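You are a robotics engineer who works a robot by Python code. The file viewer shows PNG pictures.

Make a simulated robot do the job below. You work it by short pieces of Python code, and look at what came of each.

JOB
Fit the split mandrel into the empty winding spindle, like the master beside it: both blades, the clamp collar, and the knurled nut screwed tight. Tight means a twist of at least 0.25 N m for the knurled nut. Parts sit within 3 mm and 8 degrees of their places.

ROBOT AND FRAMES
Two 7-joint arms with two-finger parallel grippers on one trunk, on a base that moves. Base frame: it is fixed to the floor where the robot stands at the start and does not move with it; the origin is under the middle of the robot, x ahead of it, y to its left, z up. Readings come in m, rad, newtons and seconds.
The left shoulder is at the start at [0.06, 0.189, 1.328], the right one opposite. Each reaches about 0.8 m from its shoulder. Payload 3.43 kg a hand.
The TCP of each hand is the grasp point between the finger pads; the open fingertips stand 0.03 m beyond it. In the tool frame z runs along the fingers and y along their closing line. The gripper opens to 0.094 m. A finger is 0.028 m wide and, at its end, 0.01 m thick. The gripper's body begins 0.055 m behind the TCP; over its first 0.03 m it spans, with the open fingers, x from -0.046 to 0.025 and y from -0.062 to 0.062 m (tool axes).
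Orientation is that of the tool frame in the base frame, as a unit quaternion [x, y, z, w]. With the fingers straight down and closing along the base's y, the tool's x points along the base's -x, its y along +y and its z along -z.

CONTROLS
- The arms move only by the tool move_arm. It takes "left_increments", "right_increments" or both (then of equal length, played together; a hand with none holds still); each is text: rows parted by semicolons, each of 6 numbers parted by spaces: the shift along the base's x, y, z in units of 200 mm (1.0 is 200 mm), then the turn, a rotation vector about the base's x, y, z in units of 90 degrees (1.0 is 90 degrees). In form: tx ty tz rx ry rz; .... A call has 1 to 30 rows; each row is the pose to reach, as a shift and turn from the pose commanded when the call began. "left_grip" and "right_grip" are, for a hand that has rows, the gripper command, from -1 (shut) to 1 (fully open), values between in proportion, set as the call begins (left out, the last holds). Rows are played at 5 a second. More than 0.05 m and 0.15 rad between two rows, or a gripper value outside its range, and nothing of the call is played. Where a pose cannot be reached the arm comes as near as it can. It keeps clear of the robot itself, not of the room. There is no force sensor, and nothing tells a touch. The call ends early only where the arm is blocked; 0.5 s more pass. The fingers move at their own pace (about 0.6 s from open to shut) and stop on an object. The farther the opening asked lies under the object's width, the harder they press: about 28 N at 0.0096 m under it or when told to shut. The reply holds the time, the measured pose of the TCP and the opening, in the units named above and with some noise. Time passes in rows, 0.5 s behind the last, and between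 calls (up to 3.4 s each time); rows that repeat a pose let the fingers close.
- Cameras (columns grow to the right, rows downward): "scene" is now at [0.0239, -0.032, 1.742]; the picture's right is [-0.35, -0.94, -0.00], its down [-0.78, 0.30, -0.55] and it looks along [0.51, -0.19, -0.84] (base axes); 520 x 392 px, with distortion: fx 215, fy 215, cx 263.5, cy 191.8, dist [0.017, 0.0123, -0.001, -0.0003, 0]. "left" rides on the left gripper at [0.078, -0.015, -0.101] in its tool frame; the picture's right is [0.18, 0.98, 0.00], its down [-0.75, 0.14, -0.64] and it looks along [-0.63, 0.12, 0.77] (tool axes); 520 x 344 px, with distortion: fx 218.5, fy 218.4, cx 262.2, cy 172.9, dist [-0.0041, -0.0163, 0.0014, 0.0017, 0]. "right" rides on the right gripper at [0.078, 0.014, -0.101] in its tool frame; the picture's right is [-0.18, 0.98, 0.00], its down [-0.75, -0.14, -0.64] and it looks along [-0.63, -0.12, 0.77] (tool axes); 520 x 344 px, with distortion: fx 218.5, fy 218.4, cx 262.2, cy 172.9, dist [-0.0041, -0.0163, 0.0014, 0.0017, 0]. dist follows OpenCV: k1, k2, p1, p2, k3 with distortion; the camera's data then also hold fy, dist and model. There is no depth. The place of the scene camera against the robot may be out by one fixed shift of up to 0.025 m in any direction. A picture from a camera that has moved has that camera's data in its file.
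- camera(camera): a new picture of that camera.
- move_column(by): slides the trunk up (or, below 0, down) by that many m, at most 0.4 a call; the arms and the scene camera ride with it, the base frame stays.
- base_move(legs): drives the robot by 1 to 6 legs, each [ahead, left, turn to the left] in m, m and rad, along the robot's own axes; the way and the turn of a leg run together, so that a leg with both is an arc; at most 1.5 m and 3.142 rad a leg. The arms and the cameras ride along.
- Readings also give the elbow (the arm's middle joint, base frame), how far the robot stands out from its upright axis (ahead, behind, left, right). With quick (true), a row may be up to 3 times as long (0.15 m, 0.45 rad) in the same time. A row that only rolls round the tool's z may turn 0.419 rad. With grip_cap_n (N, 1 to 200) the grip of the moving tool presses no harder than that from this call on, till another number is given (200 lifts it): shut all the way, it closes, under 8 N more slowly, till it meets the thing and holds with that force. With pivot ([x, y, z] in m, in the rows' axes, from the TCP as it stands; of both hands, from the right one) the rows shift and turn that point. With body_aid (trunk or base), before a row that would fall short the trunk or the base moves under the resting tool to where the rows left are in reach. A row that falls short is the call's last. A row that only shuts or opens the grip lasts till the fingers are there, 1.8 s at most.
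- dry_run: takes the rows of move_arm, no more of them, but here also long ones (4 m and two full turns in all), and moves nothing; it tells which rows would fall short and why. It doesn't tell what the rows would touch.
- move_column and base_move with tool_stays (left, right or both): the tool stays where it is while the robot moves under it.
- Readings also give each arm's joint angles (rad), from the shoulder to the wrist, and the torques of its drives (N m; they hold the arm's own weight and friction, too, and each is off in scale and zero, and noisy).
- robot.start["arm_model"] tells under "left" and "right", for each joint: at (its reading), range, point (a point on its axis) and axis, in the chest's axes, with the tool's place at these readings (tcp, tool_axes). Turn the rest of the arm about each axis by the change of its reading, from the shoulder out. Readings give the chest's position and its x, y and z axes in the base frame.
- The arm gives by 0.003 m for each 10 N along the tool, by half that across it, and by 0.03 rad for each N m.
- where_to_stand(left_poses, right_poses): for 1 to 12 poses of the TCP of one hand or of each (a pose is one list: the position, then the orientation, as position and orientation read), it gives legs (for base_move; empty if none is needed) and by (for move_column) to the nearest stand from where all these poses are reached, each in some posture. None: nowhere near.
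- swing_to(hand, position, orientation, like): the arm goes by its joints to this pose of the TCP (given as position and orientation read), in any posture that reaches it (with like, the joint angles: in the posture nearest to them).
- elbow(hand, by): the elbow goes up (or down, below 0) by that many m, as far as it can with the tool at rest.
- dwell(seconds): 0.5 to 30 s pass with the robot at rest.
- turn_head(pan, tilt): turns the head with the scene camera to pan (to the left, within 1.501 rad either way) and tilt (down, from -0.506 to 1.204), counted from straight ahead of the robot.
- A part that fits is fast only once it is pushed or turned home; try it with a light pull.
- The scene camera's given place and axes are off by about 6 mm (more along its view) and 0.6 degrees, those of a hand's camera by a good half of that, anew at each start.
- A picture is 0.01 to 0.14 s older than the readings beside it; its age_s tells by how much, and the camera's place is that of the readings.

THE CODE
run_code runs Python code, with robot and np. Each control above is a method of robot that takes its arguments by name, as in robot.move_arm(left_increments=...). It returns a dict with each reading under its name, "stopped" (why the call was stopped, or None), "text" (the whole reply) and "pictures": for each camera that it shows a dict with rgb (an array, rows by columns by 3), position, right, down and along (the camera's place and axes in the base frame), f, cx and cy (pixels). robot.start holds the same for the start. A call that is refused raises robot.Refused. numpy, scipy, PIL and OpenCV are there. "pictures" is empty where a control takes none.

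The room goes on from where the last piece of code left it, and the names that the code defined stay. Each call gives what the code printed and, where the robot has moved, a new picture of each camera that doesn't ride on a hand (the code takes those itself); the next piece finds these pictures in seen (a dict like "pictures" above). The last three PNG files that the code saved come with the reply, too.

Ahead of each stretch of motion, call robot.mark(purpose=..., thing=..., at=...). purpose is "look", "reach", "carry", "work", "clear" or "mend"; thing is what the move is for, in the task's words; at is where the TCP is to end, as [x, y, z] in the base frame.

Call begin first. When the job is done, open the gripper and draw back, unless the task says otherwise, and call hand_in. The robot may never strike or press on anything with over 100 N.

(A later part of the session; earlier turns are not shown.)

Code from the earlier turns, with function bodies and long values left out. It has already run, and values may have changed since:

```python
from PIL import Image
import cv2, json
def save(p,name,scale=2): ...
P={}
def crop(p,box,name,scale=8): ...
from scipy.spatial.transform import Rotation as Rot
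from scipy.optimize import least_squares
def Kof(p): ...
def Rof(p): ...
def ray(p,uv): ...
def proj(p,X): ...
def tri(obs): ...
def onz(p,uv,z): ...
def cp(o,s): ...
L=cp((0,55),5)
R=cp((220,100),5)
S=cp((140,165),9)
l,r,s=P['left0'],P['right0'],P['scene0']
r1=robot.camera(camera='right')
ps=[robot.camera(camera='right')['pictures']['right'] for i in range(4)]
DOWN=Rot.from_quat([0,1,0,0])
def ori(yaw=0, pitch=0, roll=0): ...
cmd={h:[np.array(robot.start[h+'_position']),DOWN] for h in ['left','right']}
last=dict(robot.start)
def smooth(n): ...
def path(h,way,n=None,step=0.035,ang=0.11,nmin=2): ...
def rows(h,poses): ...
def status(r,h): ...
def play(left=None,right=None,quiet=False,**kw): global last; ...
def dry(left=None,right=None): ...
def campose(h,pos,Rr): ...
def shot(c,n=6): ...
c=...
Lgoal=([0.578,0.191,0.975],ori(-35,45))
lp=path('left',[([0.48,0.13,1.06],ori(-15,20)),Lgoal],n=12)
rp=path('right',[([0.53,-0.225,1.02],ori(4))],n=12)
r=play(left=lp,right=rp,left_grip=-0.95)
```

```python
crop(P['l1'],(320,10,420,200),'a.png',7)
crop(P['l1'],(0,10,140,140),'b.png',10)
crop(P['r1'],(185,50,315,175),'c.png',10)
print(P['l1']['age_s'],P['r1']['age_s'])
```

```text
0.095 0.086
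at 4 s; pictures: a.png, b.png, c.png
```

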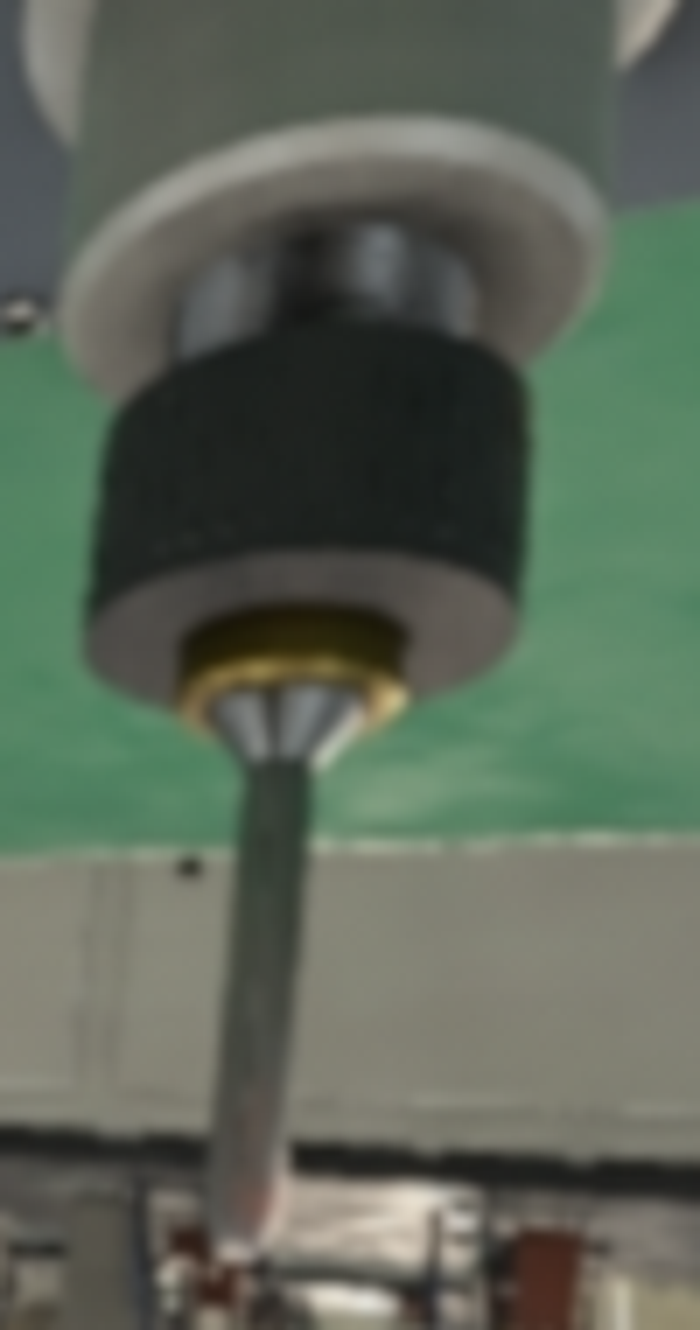

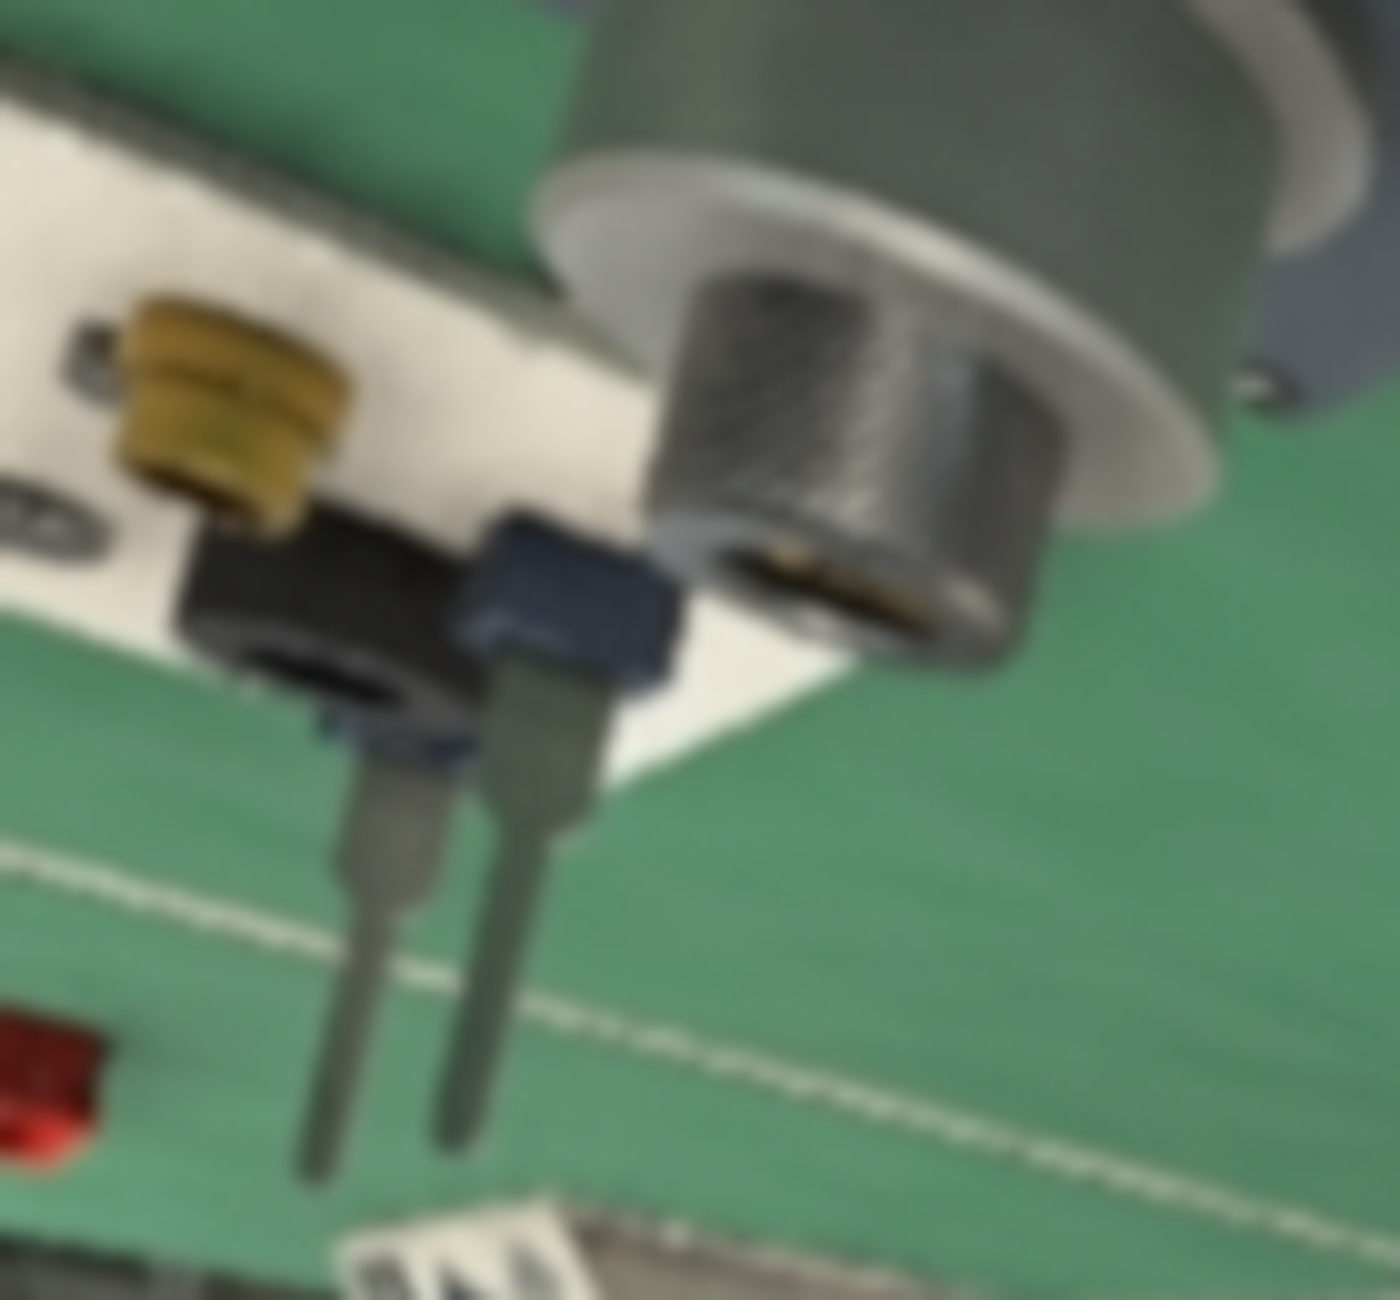

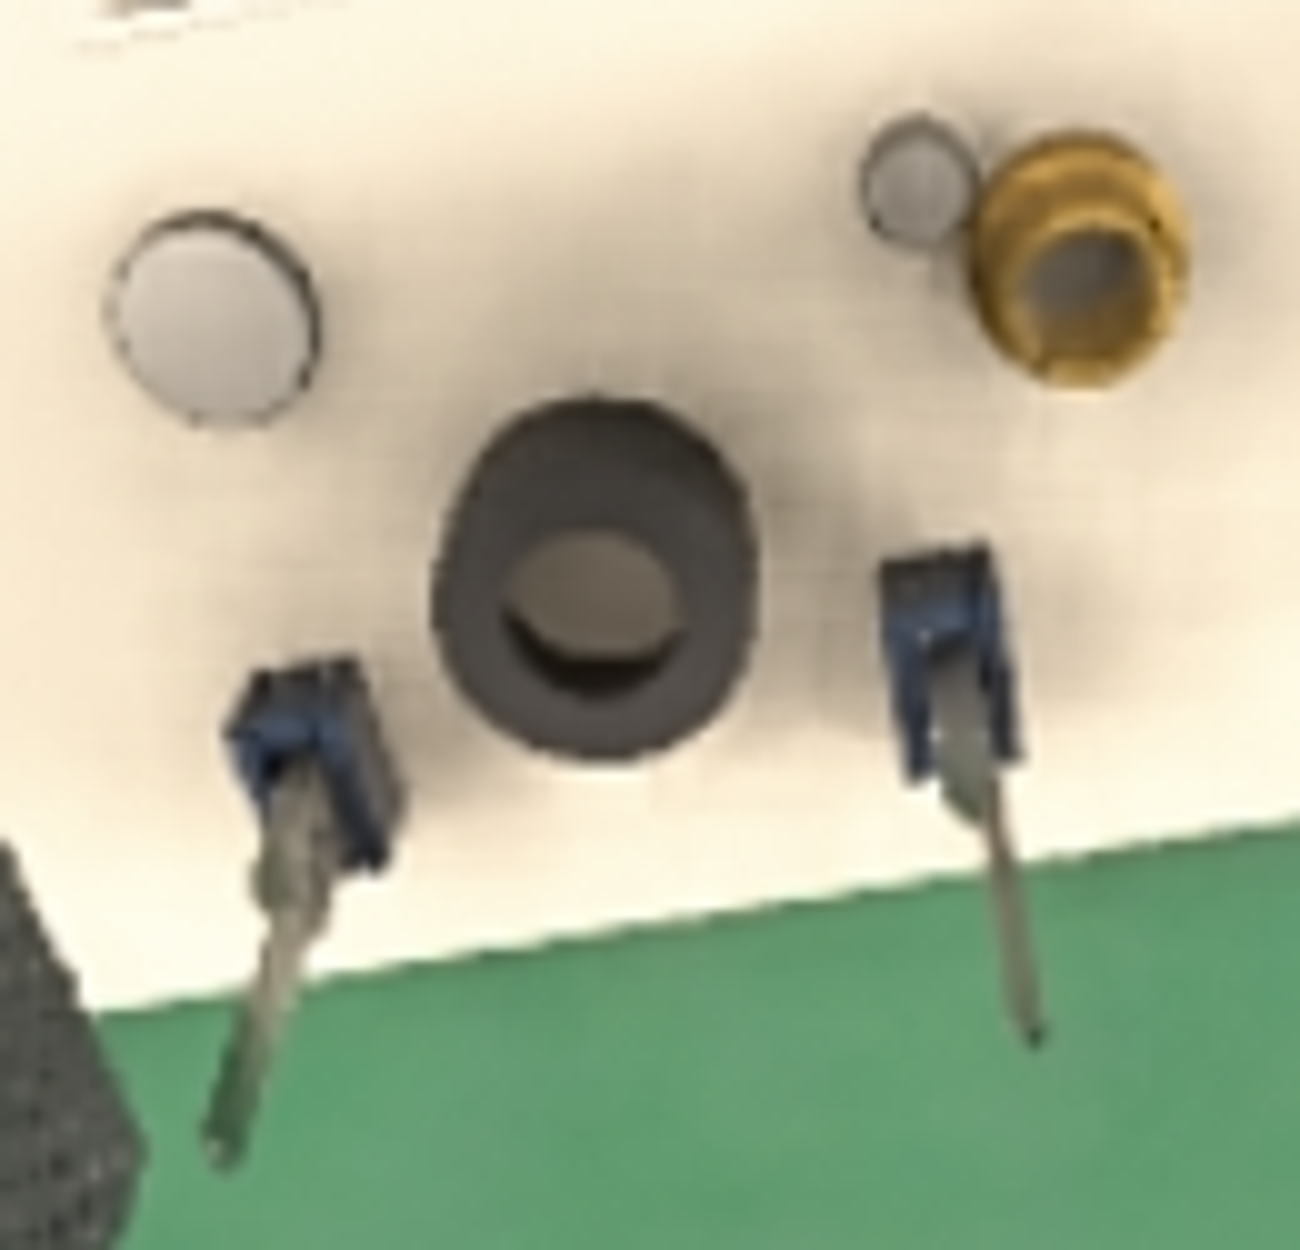

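```python
P['l1b']=shot('left',10);P['r1b']=shot('right',10);P['s1']=shot('scene',6)
for k in ['l1','l1b','r1','r1b']: print(k,P[k]['position'],P[k]['right'],P[k]['along'],P[k]['age_s'])
print(np.abs(P['r1b']['f32']-P['r1']['f32']).mean(),np.abs(P['l1b']['f32']-P['l1']['f32']).mean())
print(last['text'])
crop(P['r1b'],(440,35,520,115),'a.png',14)
crop(P['r1b'],(195,95,305,175),'b.png',12)
for h,k in (('left','left0'),('right','right0'),('left','l1'),('right','r1')):
    p=P[k];Rt=Rot.from_quat(p['quat']).as_matrix()
    print(k,Rt.T@(p['position']-p['tcp']),Rot.from_matrix(Rt.T@Rof(p)).as_rotvec())
```

```text
l1 [0.4665 0.2509 0.9903] [ 0.4572  0.8805 -0.126 ] [ 0.8779 -0.4694 -0.0942] 0.095
l1b [0.4665 0.2509 0.9903] [ 0.4572  0.8805 -0.126 ] [ 0.8779 -0.4694 -0.0942] 0.095
r1 [ 0.4524 -0.2149  1.122 ] [0.1168 0.9932 0.002 ] [ 0.6355 -0.0732 -0.7686] 0.086
r1b [ 0.4524 -0.2149  1.122 ] [0.1168 0.9932 0.002 ] [ 0.6355 -0.0732 -0.7686] 0.086
1.3008273 0.8664909
clock: 3.8
left_position: [0.5767, 0.1902, 0.9747]
left_orientation: [0.278, 0.881, -0.114, 0.366]
left_finger_gap: 0.0026
left_joint angles: [0.211, 0.67, 1.466, 0.356, 1.496, 0.546, -2.135]
left_joint torques: [-1.16, -10.93, -8.24, -2.95, 0.29, 0.39, -0.05]
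left_elbow: [0.2701, 0.2314, 1.3149]
right_position: [0.5294, -0.2223, 1.0206]
right_orientation: [-0.033, 0.999, 0.001, -0.002]
right_finger_gap: 0.0939
right_joint angles: [0.075, 1.021, 0.047, 1.491, 0.002, 0.583, -0.145]
right_joint torques: [-0.04, -14.57, -7.93, -4.01, -0.06, -0.03, 0.04]
right_elbow: [0.3515, -0.2084, 1.4342]
left joints allow a turn about the tool's z of: [1.047, -5.76]
right joints allow a turn about the tool's z of: [3.142, -2.793]
trunk travel left (down, up): [-0.9, 0.09]
robot x, y, heading: [-0.0014, -0.0, -0.001]
stands out: [0.609, 0.23, 0.324, 0.287]
chest position: [0.0038, -0.0003, 1.3056]
chest axes: [[1.0, 0.0, -0.0023], [0.0, 1.0, -0.0001], [0.0023, 0.0001, 1.0]]
head pan, tilt: [-0.361, 0.991]
left0 [ 0.0774 -0.0157 -0.1002] [-0.5832 -0.4816  1.3269]
right0 [ 0.0777  0.0152 -0.1008] [-0.504  -0.609   1.6754]
l1 [ 0.0773 -0.0134 -0.0996] [-0.5809 -0.4813  1.327 ]
r1 [ 0.0767  0.0127 -0.1011] [-0.5076 -0.6092  1.6743]
at 4 s; pictures: a.png, b.png
```

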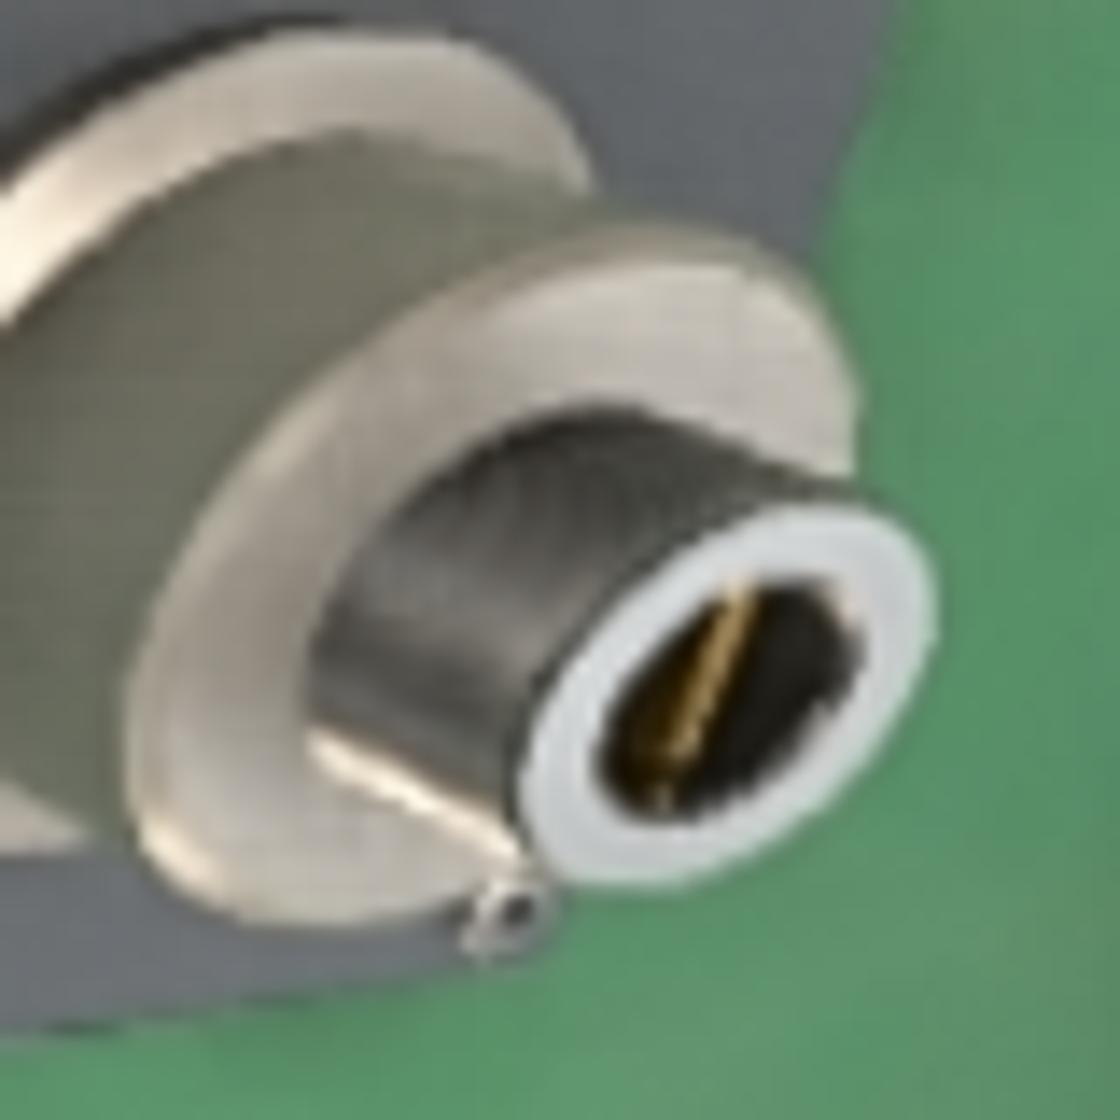

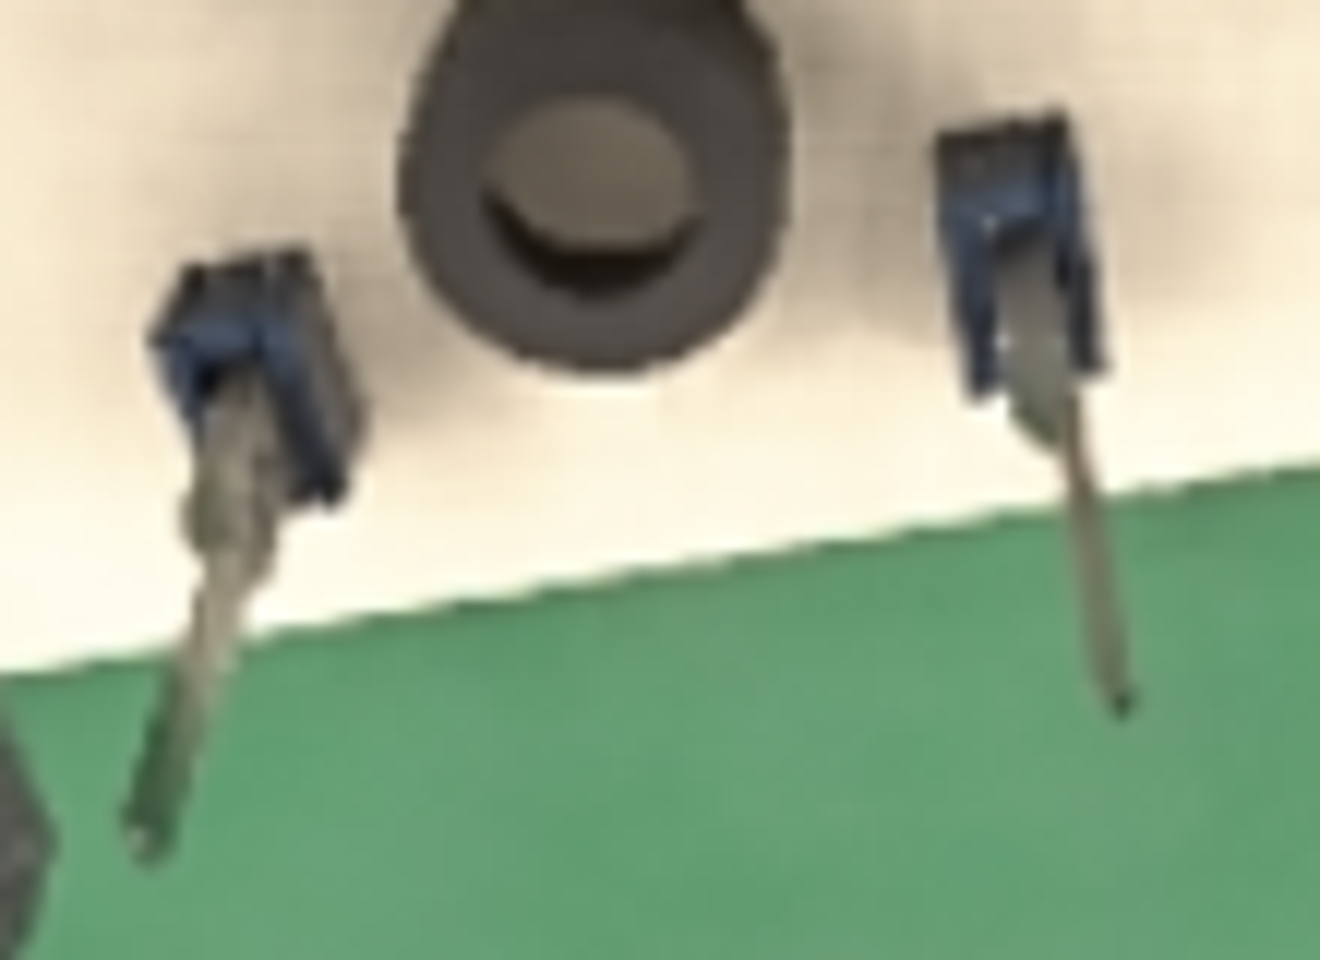

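```python
from scipy.ndimage import map_coordinates, gaussian_filter
from PIL import ImageDraw
def circ(c,rad,n=72,a0=0,a1=360):
    a=np.radians(np.linspace(a0,a1,n,endpoint=(a1-a0)<360)); return np.c_[c[0]+rad*np.cos(a),c[1]+rad*np.sin(a),np.full(n,c[2])]
def overlay(p,box,curves,name=None,scale=10,pts=None,gamma=1):
    arr=p['rgb'] if gamma==1 else (255*(p['f32']/255)**gamma).clip(0,255).astype(np.uint8)
    im=Image.fromarray(arr).crop(box); im=im.resize((im.width*scale,im.height*scale),Image.BICUBIC); d=ImageDraw.Draw(im)
    cols=['red','cyan','yellow','magenta','lime','orange','blue','white']
    for i,C in enumerate(curves):
        uv=(proj(p,C)+.5-np.array(box[:2]))*scale
        if len(uv)==1: d.ellipse([uv[0,0]-3,uv[0,1]-3,uv[0,0]+3,uv[0,1]+3],outline=cols[i%8])
        else: d.line([tuple(x) for x in uv],fill=cols[i%8],width=1)
    if pts is not None:
        for u in (np.array(pts)+.5-np.array(box[:2]))*scale: d.ellipse([u[0]-1.5,u[1]-1.5,u[0]+1.5,u[1]+1.5],fill='red')
    if name: im.save(name)
    return im
def tile(ims,name,cols=None):
    cols=cols or len(ims); w=max(i.width for i in ims);h=max(i.height for i in ims);rws=-(-len(ims)//cols)
    o=Image.new('RGB',(w*cols,h*rws))
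    for k,i in enumerate(ims): o.paste(i,((k%cols)*w,(k//cols)*h))
    o.save(name)
def around(p,X,half):
    u=proj(p,X)[0]; return (int(u[0])-half,int(u[1])-half,int(u[0])+half,int(u[1])+half)
# screws
scr={'t_nr':[0.4977,-0.3622,0.8237],'t_nl':[0.4825,-0.1575,0.8234],'t_fr':[0.6324,-0.3543,0.8225],'t_fl':[0.618,-0.149,0.823],
's_nr':[0.4989,-0.0469,0.83],'s_nl':[0.4916,0.0562,0.83],'s_fr':[0.5999,-0.0396,0.83],'s_fl':[0.5919,0.0637,0.83]}
ims=[]
for k in ['right0','r1b','left0','l1b']:
    for n,X in scr.items():
        ims.append(overlay(P[k],around(P[k],X,8),[[X]],scale=12))
tile(ims,'a.png',8)
sp=np.array([0.5481,0.0093,0.8953])
tile([overlay(P[k],around(P[k],sp,26),[circ(sp,0.015),circ(sp,0.009)],scale=12) for k in ['right0','r1b','left0','l1b']],'b.png',2)
```

```text
at 4 s; pictures: a.png, b.png
```

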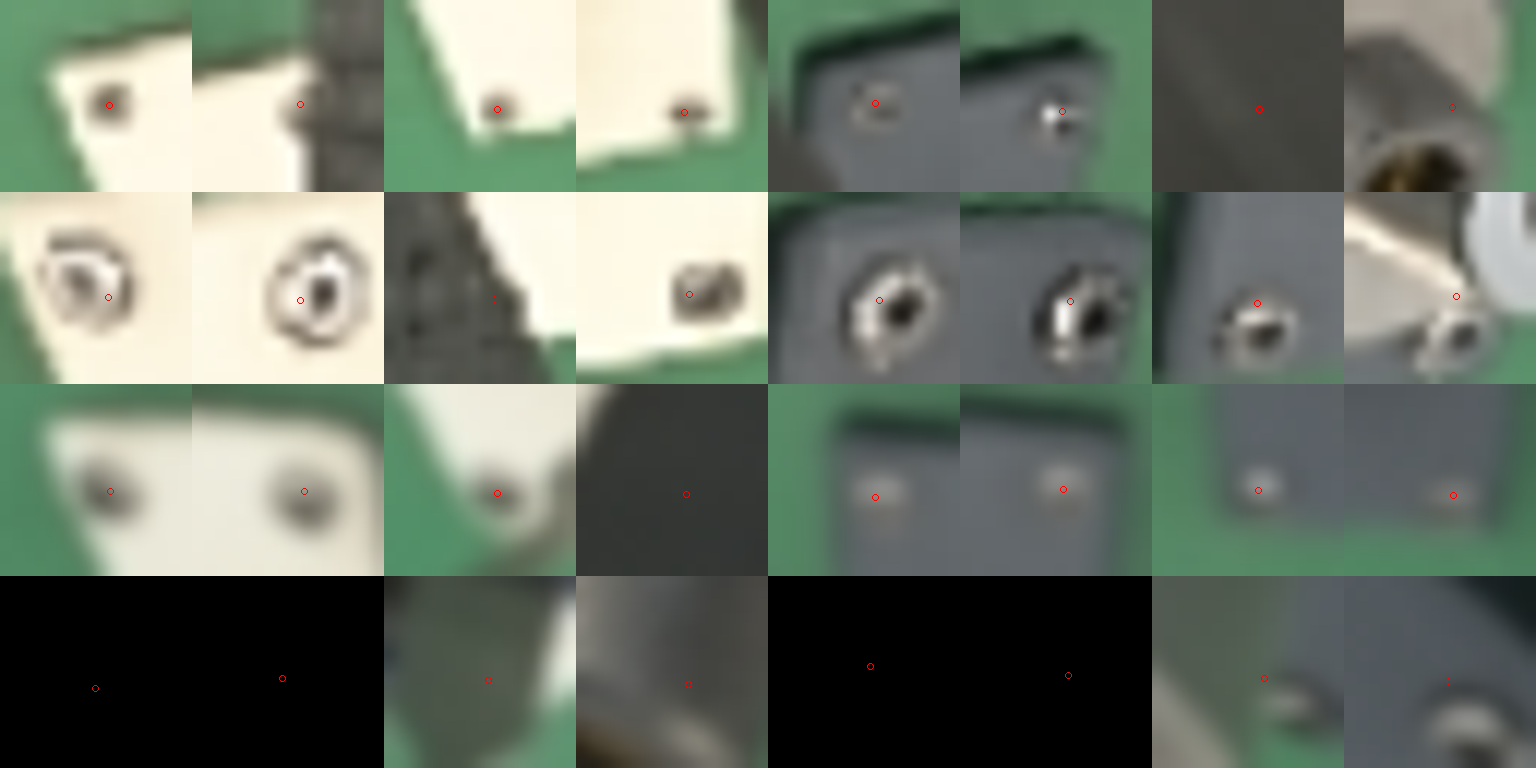

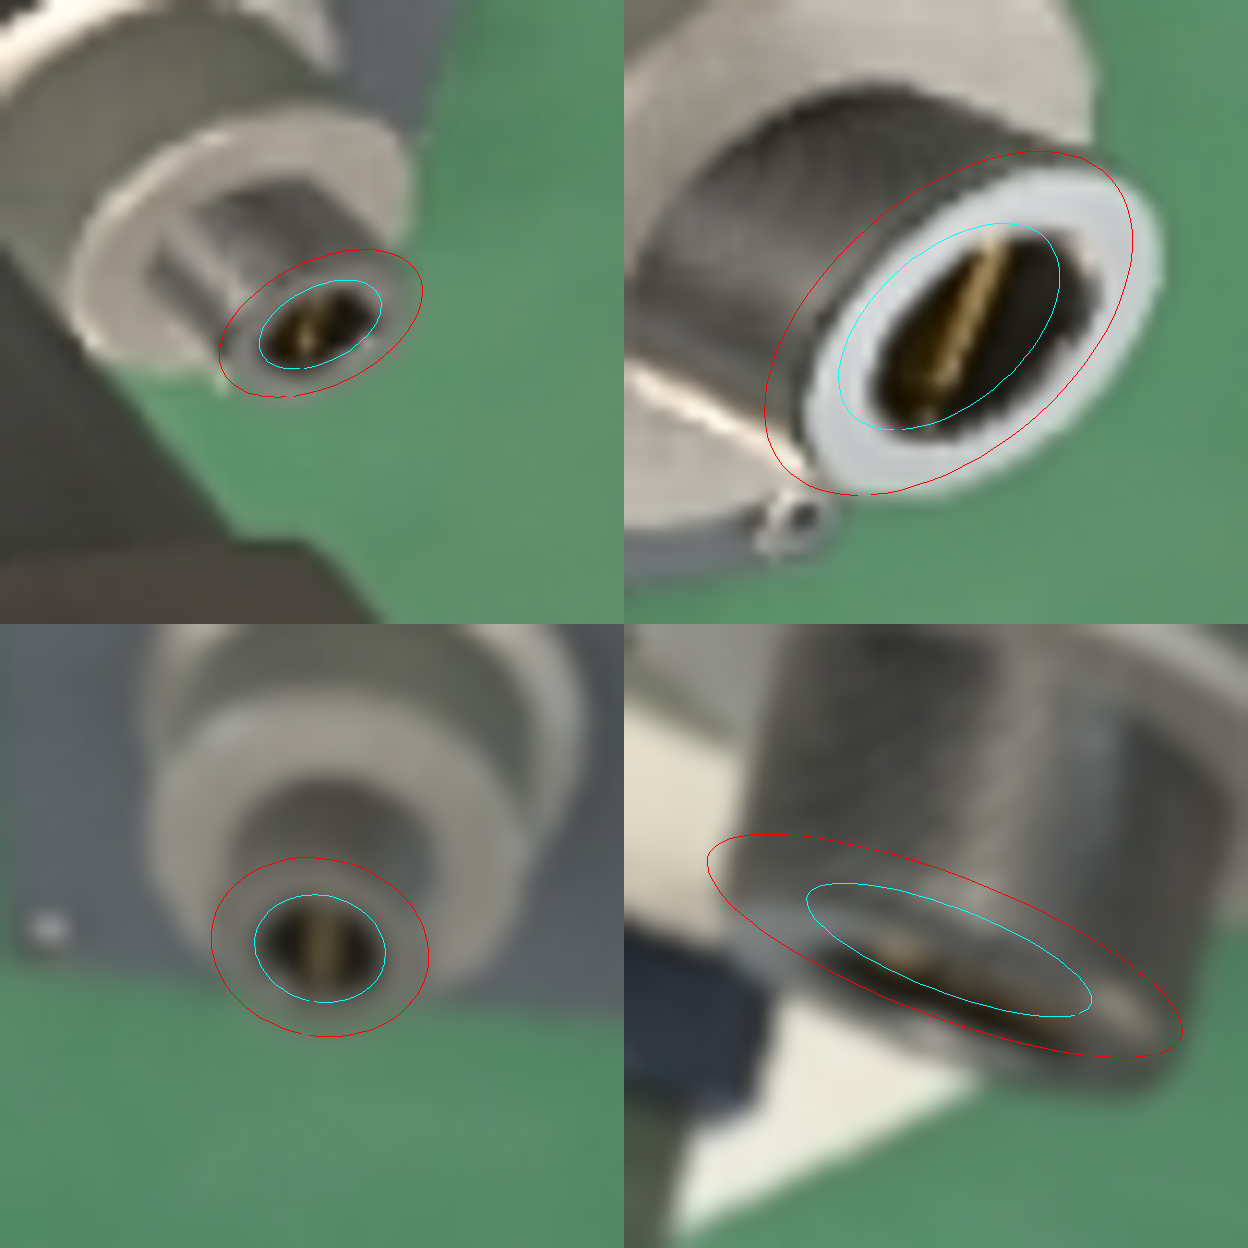

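```python
# general bundle adjustment
PAR={}; PRI={}
def addpar(n,v,sig=None):
    PAR[n]=np.array(v,float).reshape(-1)
    if sig is not None: PRI[n]=(PAR[n].copy(),np.broadcast_to(np.array(sig,float),PAR[n].shape).copy())
for h in ['left','right']: addpar('m_'+h,np.zeros(6),[.002]*3+[.005]*3)
VH={}
def addview(k,h,sig=(.0003,.0008)):
    VH[k]=h; addpar('v_'+k,np.zeros(6),[sig[0]]*3+[sig[1]]*3); P[k]['_R']=Rof(P[k])
def cam(k,par=None):
    par=par or PAR; p=P[k]; d=par['m_'+VH[k]]+par['v_'+k]; R0=p['_R']
    R1=R0@Rot.from_rotvec(d[3:]).as_matrix(); q=dict(p); q['position']=p['position']+R0@d[:3]
    q['right'],q['down'],q['along']=R1.T; return q
def fproj(p,X):
    Xc=(np.atleast_2d(X)-p['position'])@np.array([p['right'],p['down'],p['along']]).T
    x=Xc[:,0]/Xc[:,2];y=Xc[:,1]/Xc[:,2];r2=x*x+y*y;k1,k2,p1,p2,k3=p['dist'];g=1+k1*r2+k2*r2*r2
    return np.c_[p['f']*(x*g+2*p1*x*y+p2*(r2+2*x*x))+p['cx'],p['fy']*(y*g+p1*(r2+2*y*y)+2*p2*x*y)+p['cy']]
OBS=[]  # dict(view,fn(par)->Nx3,uv,nrm or None,sig,tag)
def addpt(k,name,uv,sig=.4):
    OBS.append(dict(k=k,fn=lambda par,name=name:par[name][None,:3],uv=np.array([uv],float),n=None,sig=sig,tag=name))
def resid(par,obs,cams=None):
    cams=cams or {}
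    out=[]
    for o in obs:
        if o['k'] not in cams: cams[o['k']]=cam(o['k'],par)
        d=fproj(cams[o['k']],o['fn'](par))-o['uv']
        out.append(((d*o['n']).sum(1) if o['n'] is not None else d.ravel())/o['sig'])
    return out
def solve(free=None,obs=None,verbose=True):
    obs=OBS if obs is None else obs
    names=list(PAR) if free is None else free
    idx=np.cumsum([0]+[len(PAR[n]) for n in names]); x0=np.concatenate([PAR[n] for n in names])
    def unpack(x):
        par=dict(PAR)
        for i,n in enumerate(names): par[n]=x[idx[i]:idx[i+1]]
        return par
    def f(x):
        par=unpack(x); r=np.concatenate(resid(par,obs)); r=np.sign(r)*np.sqrt(2*4*(np.sqrt(1+r*r/4)-1)+1e-18)
        return np.concatenate([r]+[(par[n]-PRI[n][0])/PRI[n][1] for n in names if n in PRI])
    s=least_squares(f,x0,x_scale=1e-3,diff_step=None,max_nfev=30)
    PAR.update({n:v.copy() for n,v in unpack(s.x).items()})
    C=np.linalg.pinv(s.jac.T@s.jac); sd=np.sqrt(np.diag(C))
    global SD; SD={n:sd[idx[i]:idx[i+1]] for i,n in enumerate(names)}
    if verbose: print('cost',s.cost,'n',len(s.fun))
def show(*names):
    for n in names: print(n,np.round(PAR[n]*1000,2),'+-',np.round(SD.get(n,np.zeros(1))*1000,2))
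def findedge(k,fn,w=2.5,mode=None,blur=0.5,mingrad=4):
    """fn(par)-> ordered Nx3 curve. mode: None any, +1 brighter toward normal, -1 darker. normal = tangent rotated (ty,-tx)"""
    c=cam(k); uv=fproj(c,fn(PAR)); t=np.gradient(uv,axis=0); t/=np.linalg.norm(t,axis=1)[:,None]+1e-12; n=np.c_[t[:,1],-t[:,0]]
    img=gaussian_filter(P[k]['f32'],(blur,blur,0)); s=np.arange(-w-.5,w+.51,.1)
    pts=uv[:,None,:]+s[None,:,None]*n[:,None,:]
    v=np.stack([map_coordinates(img[...,ch],[pts[...,1],pts[...,0]],order=3,mode='nearest') for ch in range(3)],-1)
    g=(v[:,10:]-v[:,:-10]); sc=s[5:-5]
    G=np.linalg.norm(g,axis=2)/1.73 if mode is None else mode*g.mean(2)
    j=G.argmax(1); ok=(j>0)&(j<len(sc)-1)&(G.max(1)>mingrad)&(uv[:,0]>2)&(uv[:,0]<517)&(uv[:,1]>2)&(uv[:,1]<341)
    return uv+sc[j][:,None]*n,n,ok
def addedge(k,fn,tag,w=2.5,mode=None,sig=.5,**kw):
    global OBS
    OBS[:]=[o for o in OBS if not(o['k']==k and o['tag']==tag)]
    e,n,ok=findedge(k,fn,w,mode,**kw)
    if ok.sum()>0: OBS.append(dict(k=k,fn=lambda par,fn=fn,ok=ok:fn(par)[ok],uv=e[ok],n=n[ok],sig=sig,tag=tag))
def report(obs=None):
    obs=OBS if obs is None else obs
    for o,r in zip(obs,resid(PAR,obs)): print(o['k'],o['tag'],len(r),'rms px %.2f'%(np.sqrt((r**2).mean())*o['sig']),end=' | ')
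    print()
for k,h in [('right0','right'),('r1b','right'),('left0','left'),('l1b','left')]: addview(k,h)
for n,X in scr.items(): addpar(n,X)
def tl(k,n,x,y,sig=.4):
    b=around(P[k],scr[n],8); addpt(k,n,(b[0]+(x+.5)/12-.5,b[1]+(y+.5)/12-.5),sig)
for a in [('t_nr',110,106),('t_fr',114,110),('t_fl',112,113),('s_nr',108,106),('s_nl',104,116)]: tl('right0',*a)
for a in [('t_nr',86,89),('t_nl',128,100),('t_fl',132,101),('s_nr',129,119),('s_nl',130,124),('s_fr',108,142),('s_fl',116,146)]: tl('r1b',*a)
for a in [('t_nr',106,109),('t_nl',115,114),('t_fr',113,111)]: tl('left0',*a)
for a in [('s_nr',112,118),('s_nl',104,108),('s_fr',108,110),('s_fl',110,118)]: tl('left0',*a,sig=.8)
addpt('l1b','s_fl',(531/3-.33,72/3-.33),.6); addpt('l1b','s_fr',(378/3-.33,148/3-.33),.8)
addpar('sp',[0.5481,0.0100,0.899]); addpar('sp_r',[0.0145,0.0088])
B=lambda k,X,half,sc:(lambda x,y,b=around(P[k],X,half):(b[0]+(x+.5)/sc-.5,b[1]+(y+.5)/sc-.5))
addpt('right0','sp',B('right0',sp,26,12)(323,331),.5);addpt('r1b','sp',B('r1b',sp,26,12)(984-624,333),.4)
addpt('left0','sp',B('left0',sp,26,12)(321,946-624),.4);addpt('l1b','sp',B('l1b',sp,26,12)(948-624,1000-624),.7)
addpar('tipL',[0.5805,-0.1949,0.9316]);addpar('tipR',[0.5876,-0.283,0.9317])
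addpt('left0','tipL',L(462,548),.7);addpt('left0','tipR',L(177,524),.7)
c1=cp((195,95),12);addpt('r1b','tipL',c1(1122,702),.5);addpt('r1b','tipR',c1(147,843),.5)
c2=cp((0,10),10);addpt('l1b','tipL',c2(452,1155),.7);addpt('l1b','tipR',c2(314,1190),.7)
solve([n for n in PAR if n!='sp_r']);report();show('m_left','m_right','sp','tipL','tipR',*scr)
```

```text
cost 5.652024174519556 n 98
right0 t_nr 2 rms px 0.09 | right0 t_fr 2 rms px 0.09 | right0 t_fl 2 rms px 0.19 | right0 s_nr 2 rms px 0.15 | right0 s_nl 2 rms px 0.10 | r1b t_nr 2 rms px 0.08 | r1b t_nl 2 rms px 0.02 | r1b t_fl 2 rms px 0.11 | r1b s_nr 2 rms px 0.08 | r1b s_nl 2 rms px 0.04 | r1b s_fr 2 rms px 0.09 | r1b s_fl 2 rms px 0.15 | left0 t_nr 2 rms px 0.09 | left0 t_nl 2 rms px 0.03 | left0 t_fr 2 rms px 0.07 | left0 s_nr 2 rms px 0.21 | left0 s_nl 2 rms px 0.20 | left0 s_fr 2 rms px 0.47 | left0 s_fl 2 rms px 0.33 | l1b s_fl 2 rms px 0.12 | l1b s_fr 2 rms px 0.13 | right0 sp 2 rms px 0.06 | r1b sp 2 rms px 0.15 | left0 sp 2 rms px 0.07 | l1b sp 2 rms px 0.24 | left0 tipL 2 rms px 0.45 | left0 tipR 2 rms px 0.34 | r1b tipL 2 rms px 0.15 | r1b tipR 2 rms px 0.10 | l1b tipL 2 rms px 0.23 | l1b tipR 2 rms px 0.30 | 
m_left [-0.27  0.58 -2.49 -3.03 -1.92  3.2 ] +- [1.54 1.55 1.4  3.6  2.91 3.16]
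m_right [ 0.38 -1.36  0.57 -3.73  1.34 -0.72] +- [1.57 1.3  1.15 2.86 2.71 3.08]
sp [546.68   8.56 899.  ] +- [1.08 1.56 1.48]
tipL [ 586.99 -202.01  928.76] +- [1.14 1.54 1.73]
tipR [ 592.99 -292.55  928.12] +- [1.28 1.84 2.02]
t_nr [ 495.23 -359.59  830.  ] +- [1.48 1.92 2.14]
t_nl [ 481.6  -156.52  828.75] +- [1.28 1.52 2.05]
t_fr [ 628.24 -351.56  829.33] +- [2.09 2.23 2.45]
t_fl [ 614.71 -147.7   828.57] +- [2.88 1.88 4.53]
s_nr [499.38 -46.62 832.15] +- [1.28 1.67 2.08]
s_nl [492.28  56.21 832.04] +- [1.35 1.88 2.08]
s_fr [602.17 -39.62 832.14] +- [1.16 1.62 1.81]
s_fl [594.9   63.27 832.84] +- [1.18 1.66 1.66]
at 4 s; pictures: none, as the robot has not moved
```

```python
cl=cam('l1b');cr=cam('r1b')
f3=cp((0,0),3)
a=onz(cl,f3(967,165),0.8322);b=onz(cl,f3(1320,97),0.8322);print(a,b,np.linalg.norm(a-b),np.degrees(np.arctan2(*(b-a)[[1,0]]))-90)
u=(b-a)/np.linalg.norm(b-a);mc=(a+b)/2-0.0515*np.array([u[1],-u[0],0]);print('master',mc)
def rz(c,uv,ax):
    """silhouette point -> signed radius and height about a vertical axis"""
    o,d=ray(c,uv);t=((np.array(ax[:2])-o[:2])@d[:2])/(d[:2]@d[:2]);X=o+t*d
    return np.round(np.array([np.cross(np.r_[d[:2],0]/np.linalg.norm(d[:2]),np.r_[X[:2]-ax[:2],0])[2],X[2]])*1000,1)
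m7=cp((320,10),7)
for n,xy in dict(bodyL=(60,330),bodyR=(612,235),bossL=(170,330),bossR=(478,290),nutbotL=(108,440),nutbotR=(533,410),nuttopL=(83,640),nuttopR=(521,615),colL=(180,700),colR=(408,690),colbL=(182,660),colbR=(406,640),coneL=(213,712),coneR=(368,703),pinL=(246,765),pinR=(312,765),pin2L=(212,1100),pin2R=(292,1100),tip=(245,1255)).items(): print(n,rz(cl,m7(*xy),mc))
print('blade L')
for n,xy in dict(shL=(477,750),shR=(603,750),shtopL=(474,785),shtopR=(594,815),pinL=(497,830),pinR=(553,848),pin2L=(432,1120),pin2R=(486,1125),tip=(452,1158),hold=(550,665)).items(): print(n,rz(cl,c2(*xy),PAR['tipL']))
print('spindle')
for n,xy in dict(bossL=(645,520),bossR=(1020,650),bossbL=(690,300),bossbR=(1068,430),bodyL=(530,210),bodyR=(1222,470)).items(): print(n,rz(cl,c2(*xy),PAR['sp']))
c3=cp((185,50),10)
nut,_=tri([(cr,c3(596,615)),(cam('right0'),R(348,385)),(cam('left0'),L(428,358)),(cl,c2(325,678))]);print('nut',nut,_)
col,_=tri([(cr,c3(1087,295)),(cam('right0'),R(492,309)),(cam('left0'),L(596,303)),(cl,c2(208,487))]);print('col',col,_)
for n,xy in dict(topL=(115,450),topR=(298,520),flL=(122,350),flR=(345,425),botL=(135,310),botR=(352,385)).items(): print(n,rz(cl,c2(*xy),col))
for n,xy in dict(topL=(175,620),botL=(200,520)).items(): print(n,rz(cl,c2(*xy),nut))
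```

```text
[0.6869 0.1882 0.8322] [0.683  0.2924 0.8322] 0.10421534393134789 2.1504113651390213
master [0.6335 0.2384 0.8322]
bodyL [-28.7 878.1]
bodyR [ 25.6 874.2]
bossL [-16.8 877.6]
bossR [ 13.8 876.8]
nutbotL [-22.3 891. ]
nutbotR [ 19.4 891.6]
nuttopL [-22.9 914.4]
nuttopR [ 19.4 913.6]
colL [-12.3 920.8]
colR [  9.7 920.4]
colbL [-12.5 916.3]
colbR [  9.2 915. ]
coneL [ -8.9 922.1]
coneR [  6.1 921.5]
pinL [ -5.1 928. ]
pinR [  1.3 928.1]
pin2L [ -5.7 964.2]
pin2R [  1.9 963.7]
tip [ -1.3 980. ]
blade L
shL [ -8.4 866.6]
shR [  6.3 860.4]
shtopL [ -7.8 872. ]
shtopR [  7.1 871.1]
pinL [ -3.8 877.8]
pinR [  3.2 878.1]
pin2L [ -3.5 924.5]
pin2R [  2.9 923.4]
tip [ -0.2 929.6]
hold [ -2.4 849.8]
spindle
bossL [-13.6 898.7]
bossR [ 15.  898.3]
bossbL [-14.4 878. ]
bossbR [ 14.9 875.6]
bodyL [-26.5 876.6]
bodyR [ 27.7 874.1]
nut [ 0.569  -0.2515  0.8509] [0.0003 0.0007 0.0006 0.0001]
col [ 0.5372 -0.1867  0.8497] [0.0007 0.0003 0.001  0.0005]
topL [-10.8 848.7]
topR [ 10.6 849.3]
flL [-13.5 835. ]
flR [ 12.7 833.7]
botL [-13.5 828.9]
botR [ 12.2 827.7]
topL [-19.9 849.7]
botL [-20.3 832.7]
at 4 s; pictures: none, as the robot has not moved
```

```python
def rectify(k,c,half,z,res=0.0001,gamma=1,corr=True):
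    """top view: image up = +x, left = +y"""
    cm=cam(k) if corr else P[k]; n=int(2*half/res); g=(np.arange(n)-n/2+.5)*res
    X=np.stack([c[0]-g[:,None]+0*g[None,:],c[1]-g[None,:]+0*g[:,None],np.full((n,n),z)],-1).reshape(-1,3)
    uv=fproj(cm,X).reshape(n,n,2).astype(np.float32)
    im=cv2.remap(P[k]['f32'],uv[...,0],uv[...,1],cv2.INTER_CUBIC).clip(0,255)
    im=Image.fromarray((255*(im/255)**gamma).astype(np.uint8)); d=ImageDraw.Draw(im)
    for t in np.arange(-half,half+1e-9,0.005):
        v=n/2+t/res; d.line([(v,0),(v,8)],fill='red');d.line([(0,v),(8,v)],fill='red')
    d.line([(n/2-6,n/2),(n/2+6,n/2)],fill='red');d.line([(n/2,n/2-6),(n/2,n/2+6)],fill='red')
    return im
tile([rectify(k,PAR['sp'],0.02,0.899,0.00008,.7) for k in ['r1b','left0','right0']],'a.png')
crop(P['r1b'],(100,90,430,260),'b.png',5)
```

```text
at 4 s; pictures: a.png, b.png
```

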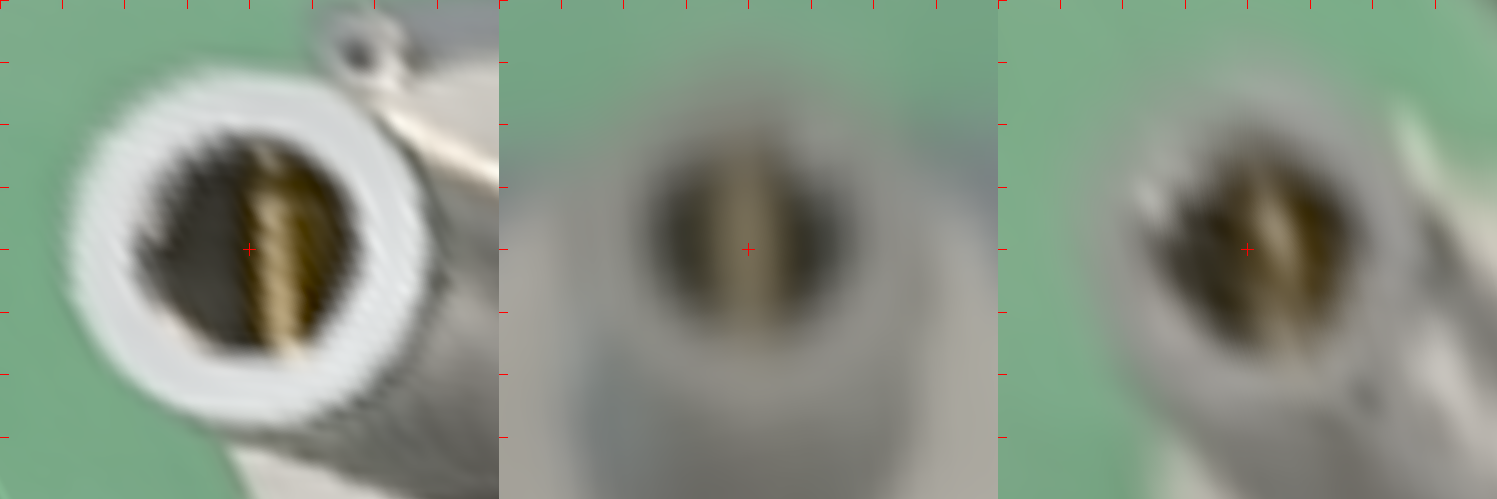

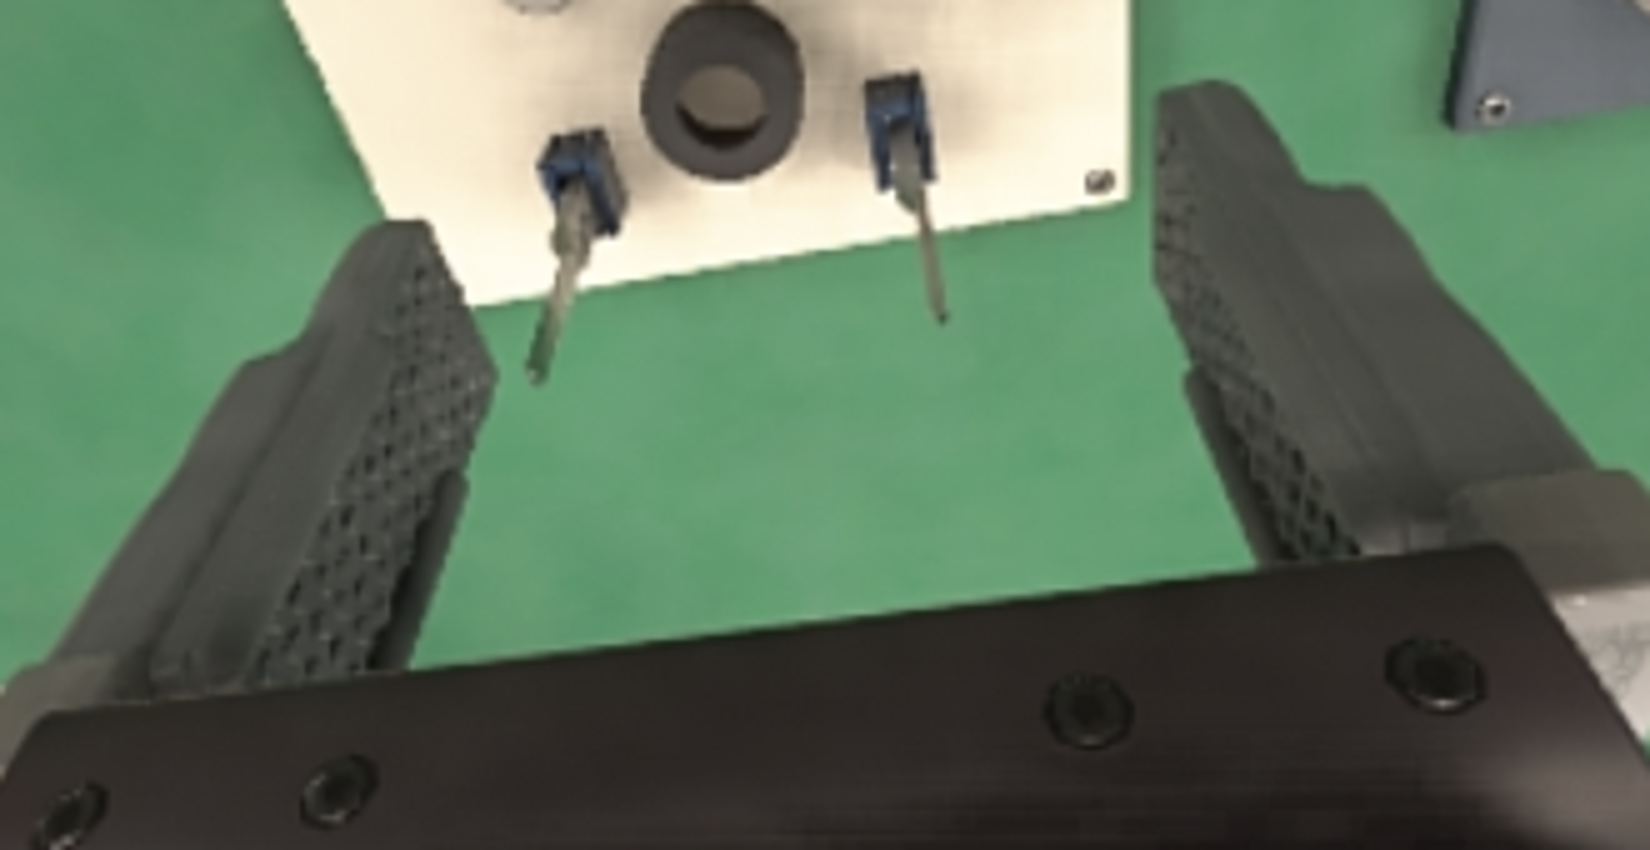

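```python
az=np.radians(10.55)
def mount(h):
    sg=1 if h=='right' else -1; el=np.arccos(0.768)
    al=np.array([-np.sin(el)*np.cos(az),-sg*np.sin(el)*np.sin(az),np.cos(el)]); ri=np.array([-sg*np.sin(az),np.cos(az),0]); dn=np.cross(al,ri)
    return np.array([0.0777,sg*0.0145,-0.1008]),np.c_[ri,dn,al]
def tool(k):
    p=P[k]; t,M=mount(VH.get(k,'right')); Rt=Rof(p)@M.T; return p['position']-Rt@t,Rt
for k in ['right0','r1b','left0','l1b']:
    t,Rt=tool(k); print(k,t,(t-P[k]['tcp'])*1000,(t-P[k]['cmd'][0])*1000,np.degrees((Rot.from_matrix(Rt)*Rot.from_quat(P[k]['quat']).inv()).as_rotvec()),np.degrees((Rot.from_matrix(Rt)*P[k]['cmd'][1].inv()).as_rotvec()))
c4=cp((100,90),5)
t,Rt=tool('r1b')
for cm in (P['r1b'],cam('r1b')):
  for a,b in (((428,221),(1158,94)),((498,375),(1153,277))):
    o,d1=ray(cm,c4(*a));_,d2=ray(cm,c4(*b));o=Rt.T@(o-t);d1=Rt.T@d1;d2=Rt.T@d2
    sol=np.linalg.lstsq(np.c_[-d1,d2],np.array([0,0.094,0]),rcond=None)[0]
    print((o+sol[0]*d1)*1000,(o+sol[1]*d2)*1000,(o+(sol[0]*d1+sol[1]*d2)/2)*1000)
```

```text
right0 [ 0.3156 -0.2682  1.1253] [0.0824 0.5248 0.1059] [0.0824 0.5248 0.1059] [-0.0858 -0.0505 -0.0192] [ 0.0288  0.0641 -0.0192]
r1b [ 0.5308 -0.2239  1.0211] [ 1.4271 -1.6493  0.5264] [0.8271 1.0507 1.1264] [ 0.0142 -0.1934  0.057 ] [ 0.121   0.0398 -0.1589]
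left0 [0.4127 0.0398 1.0943] [ 0.6541 -0.9151 -0.2688] [ 0.6541 -0.9151 -0.2688] [ 0.172  -0.2005 -0.0118] [ 0.0574 -0.0859 -0.0119]
l1b [0.5784 0.1906 0.9744] [ 1.6758  0.3659 -0.2678] [ 0.3758 -0.4341 -0.5678] [-0.0003 -0.1378  0.0464] [ 0.0817 -0.2832  0.0826]
[ 16.2369 -48.4656  25.6768] [16.3752 45.5342 25.7439] [16.306  -1.4657 25.7104]
[ -9.8583 -48.7734  25.8408] [-10.0973  45.2257  25.6752] [-9.9778 -1.7738 25.758 ]
[ 16.4172 -47.9741  26.8688] [16.674  46.0251 26.9944] [16.5456 -0.9745 26.9316]
[ -9.6745 -48.2439  26.9397] [-9.809  45.7558 26.8457] [-9.7418 -1.2441 26.8927]
at 4 s; pictures: none, as the robot has not moved
```

```python
crop(P['left0'],(140,95,380,215),'a.png',6)
crop(P['r1b'],(160,125,210,175),'b.png',16)
crop(P['r1b'],(315,100,365,160),'c.png',16)
```

```text
at 4 s; pictures: a.png, b.png, c.png
```

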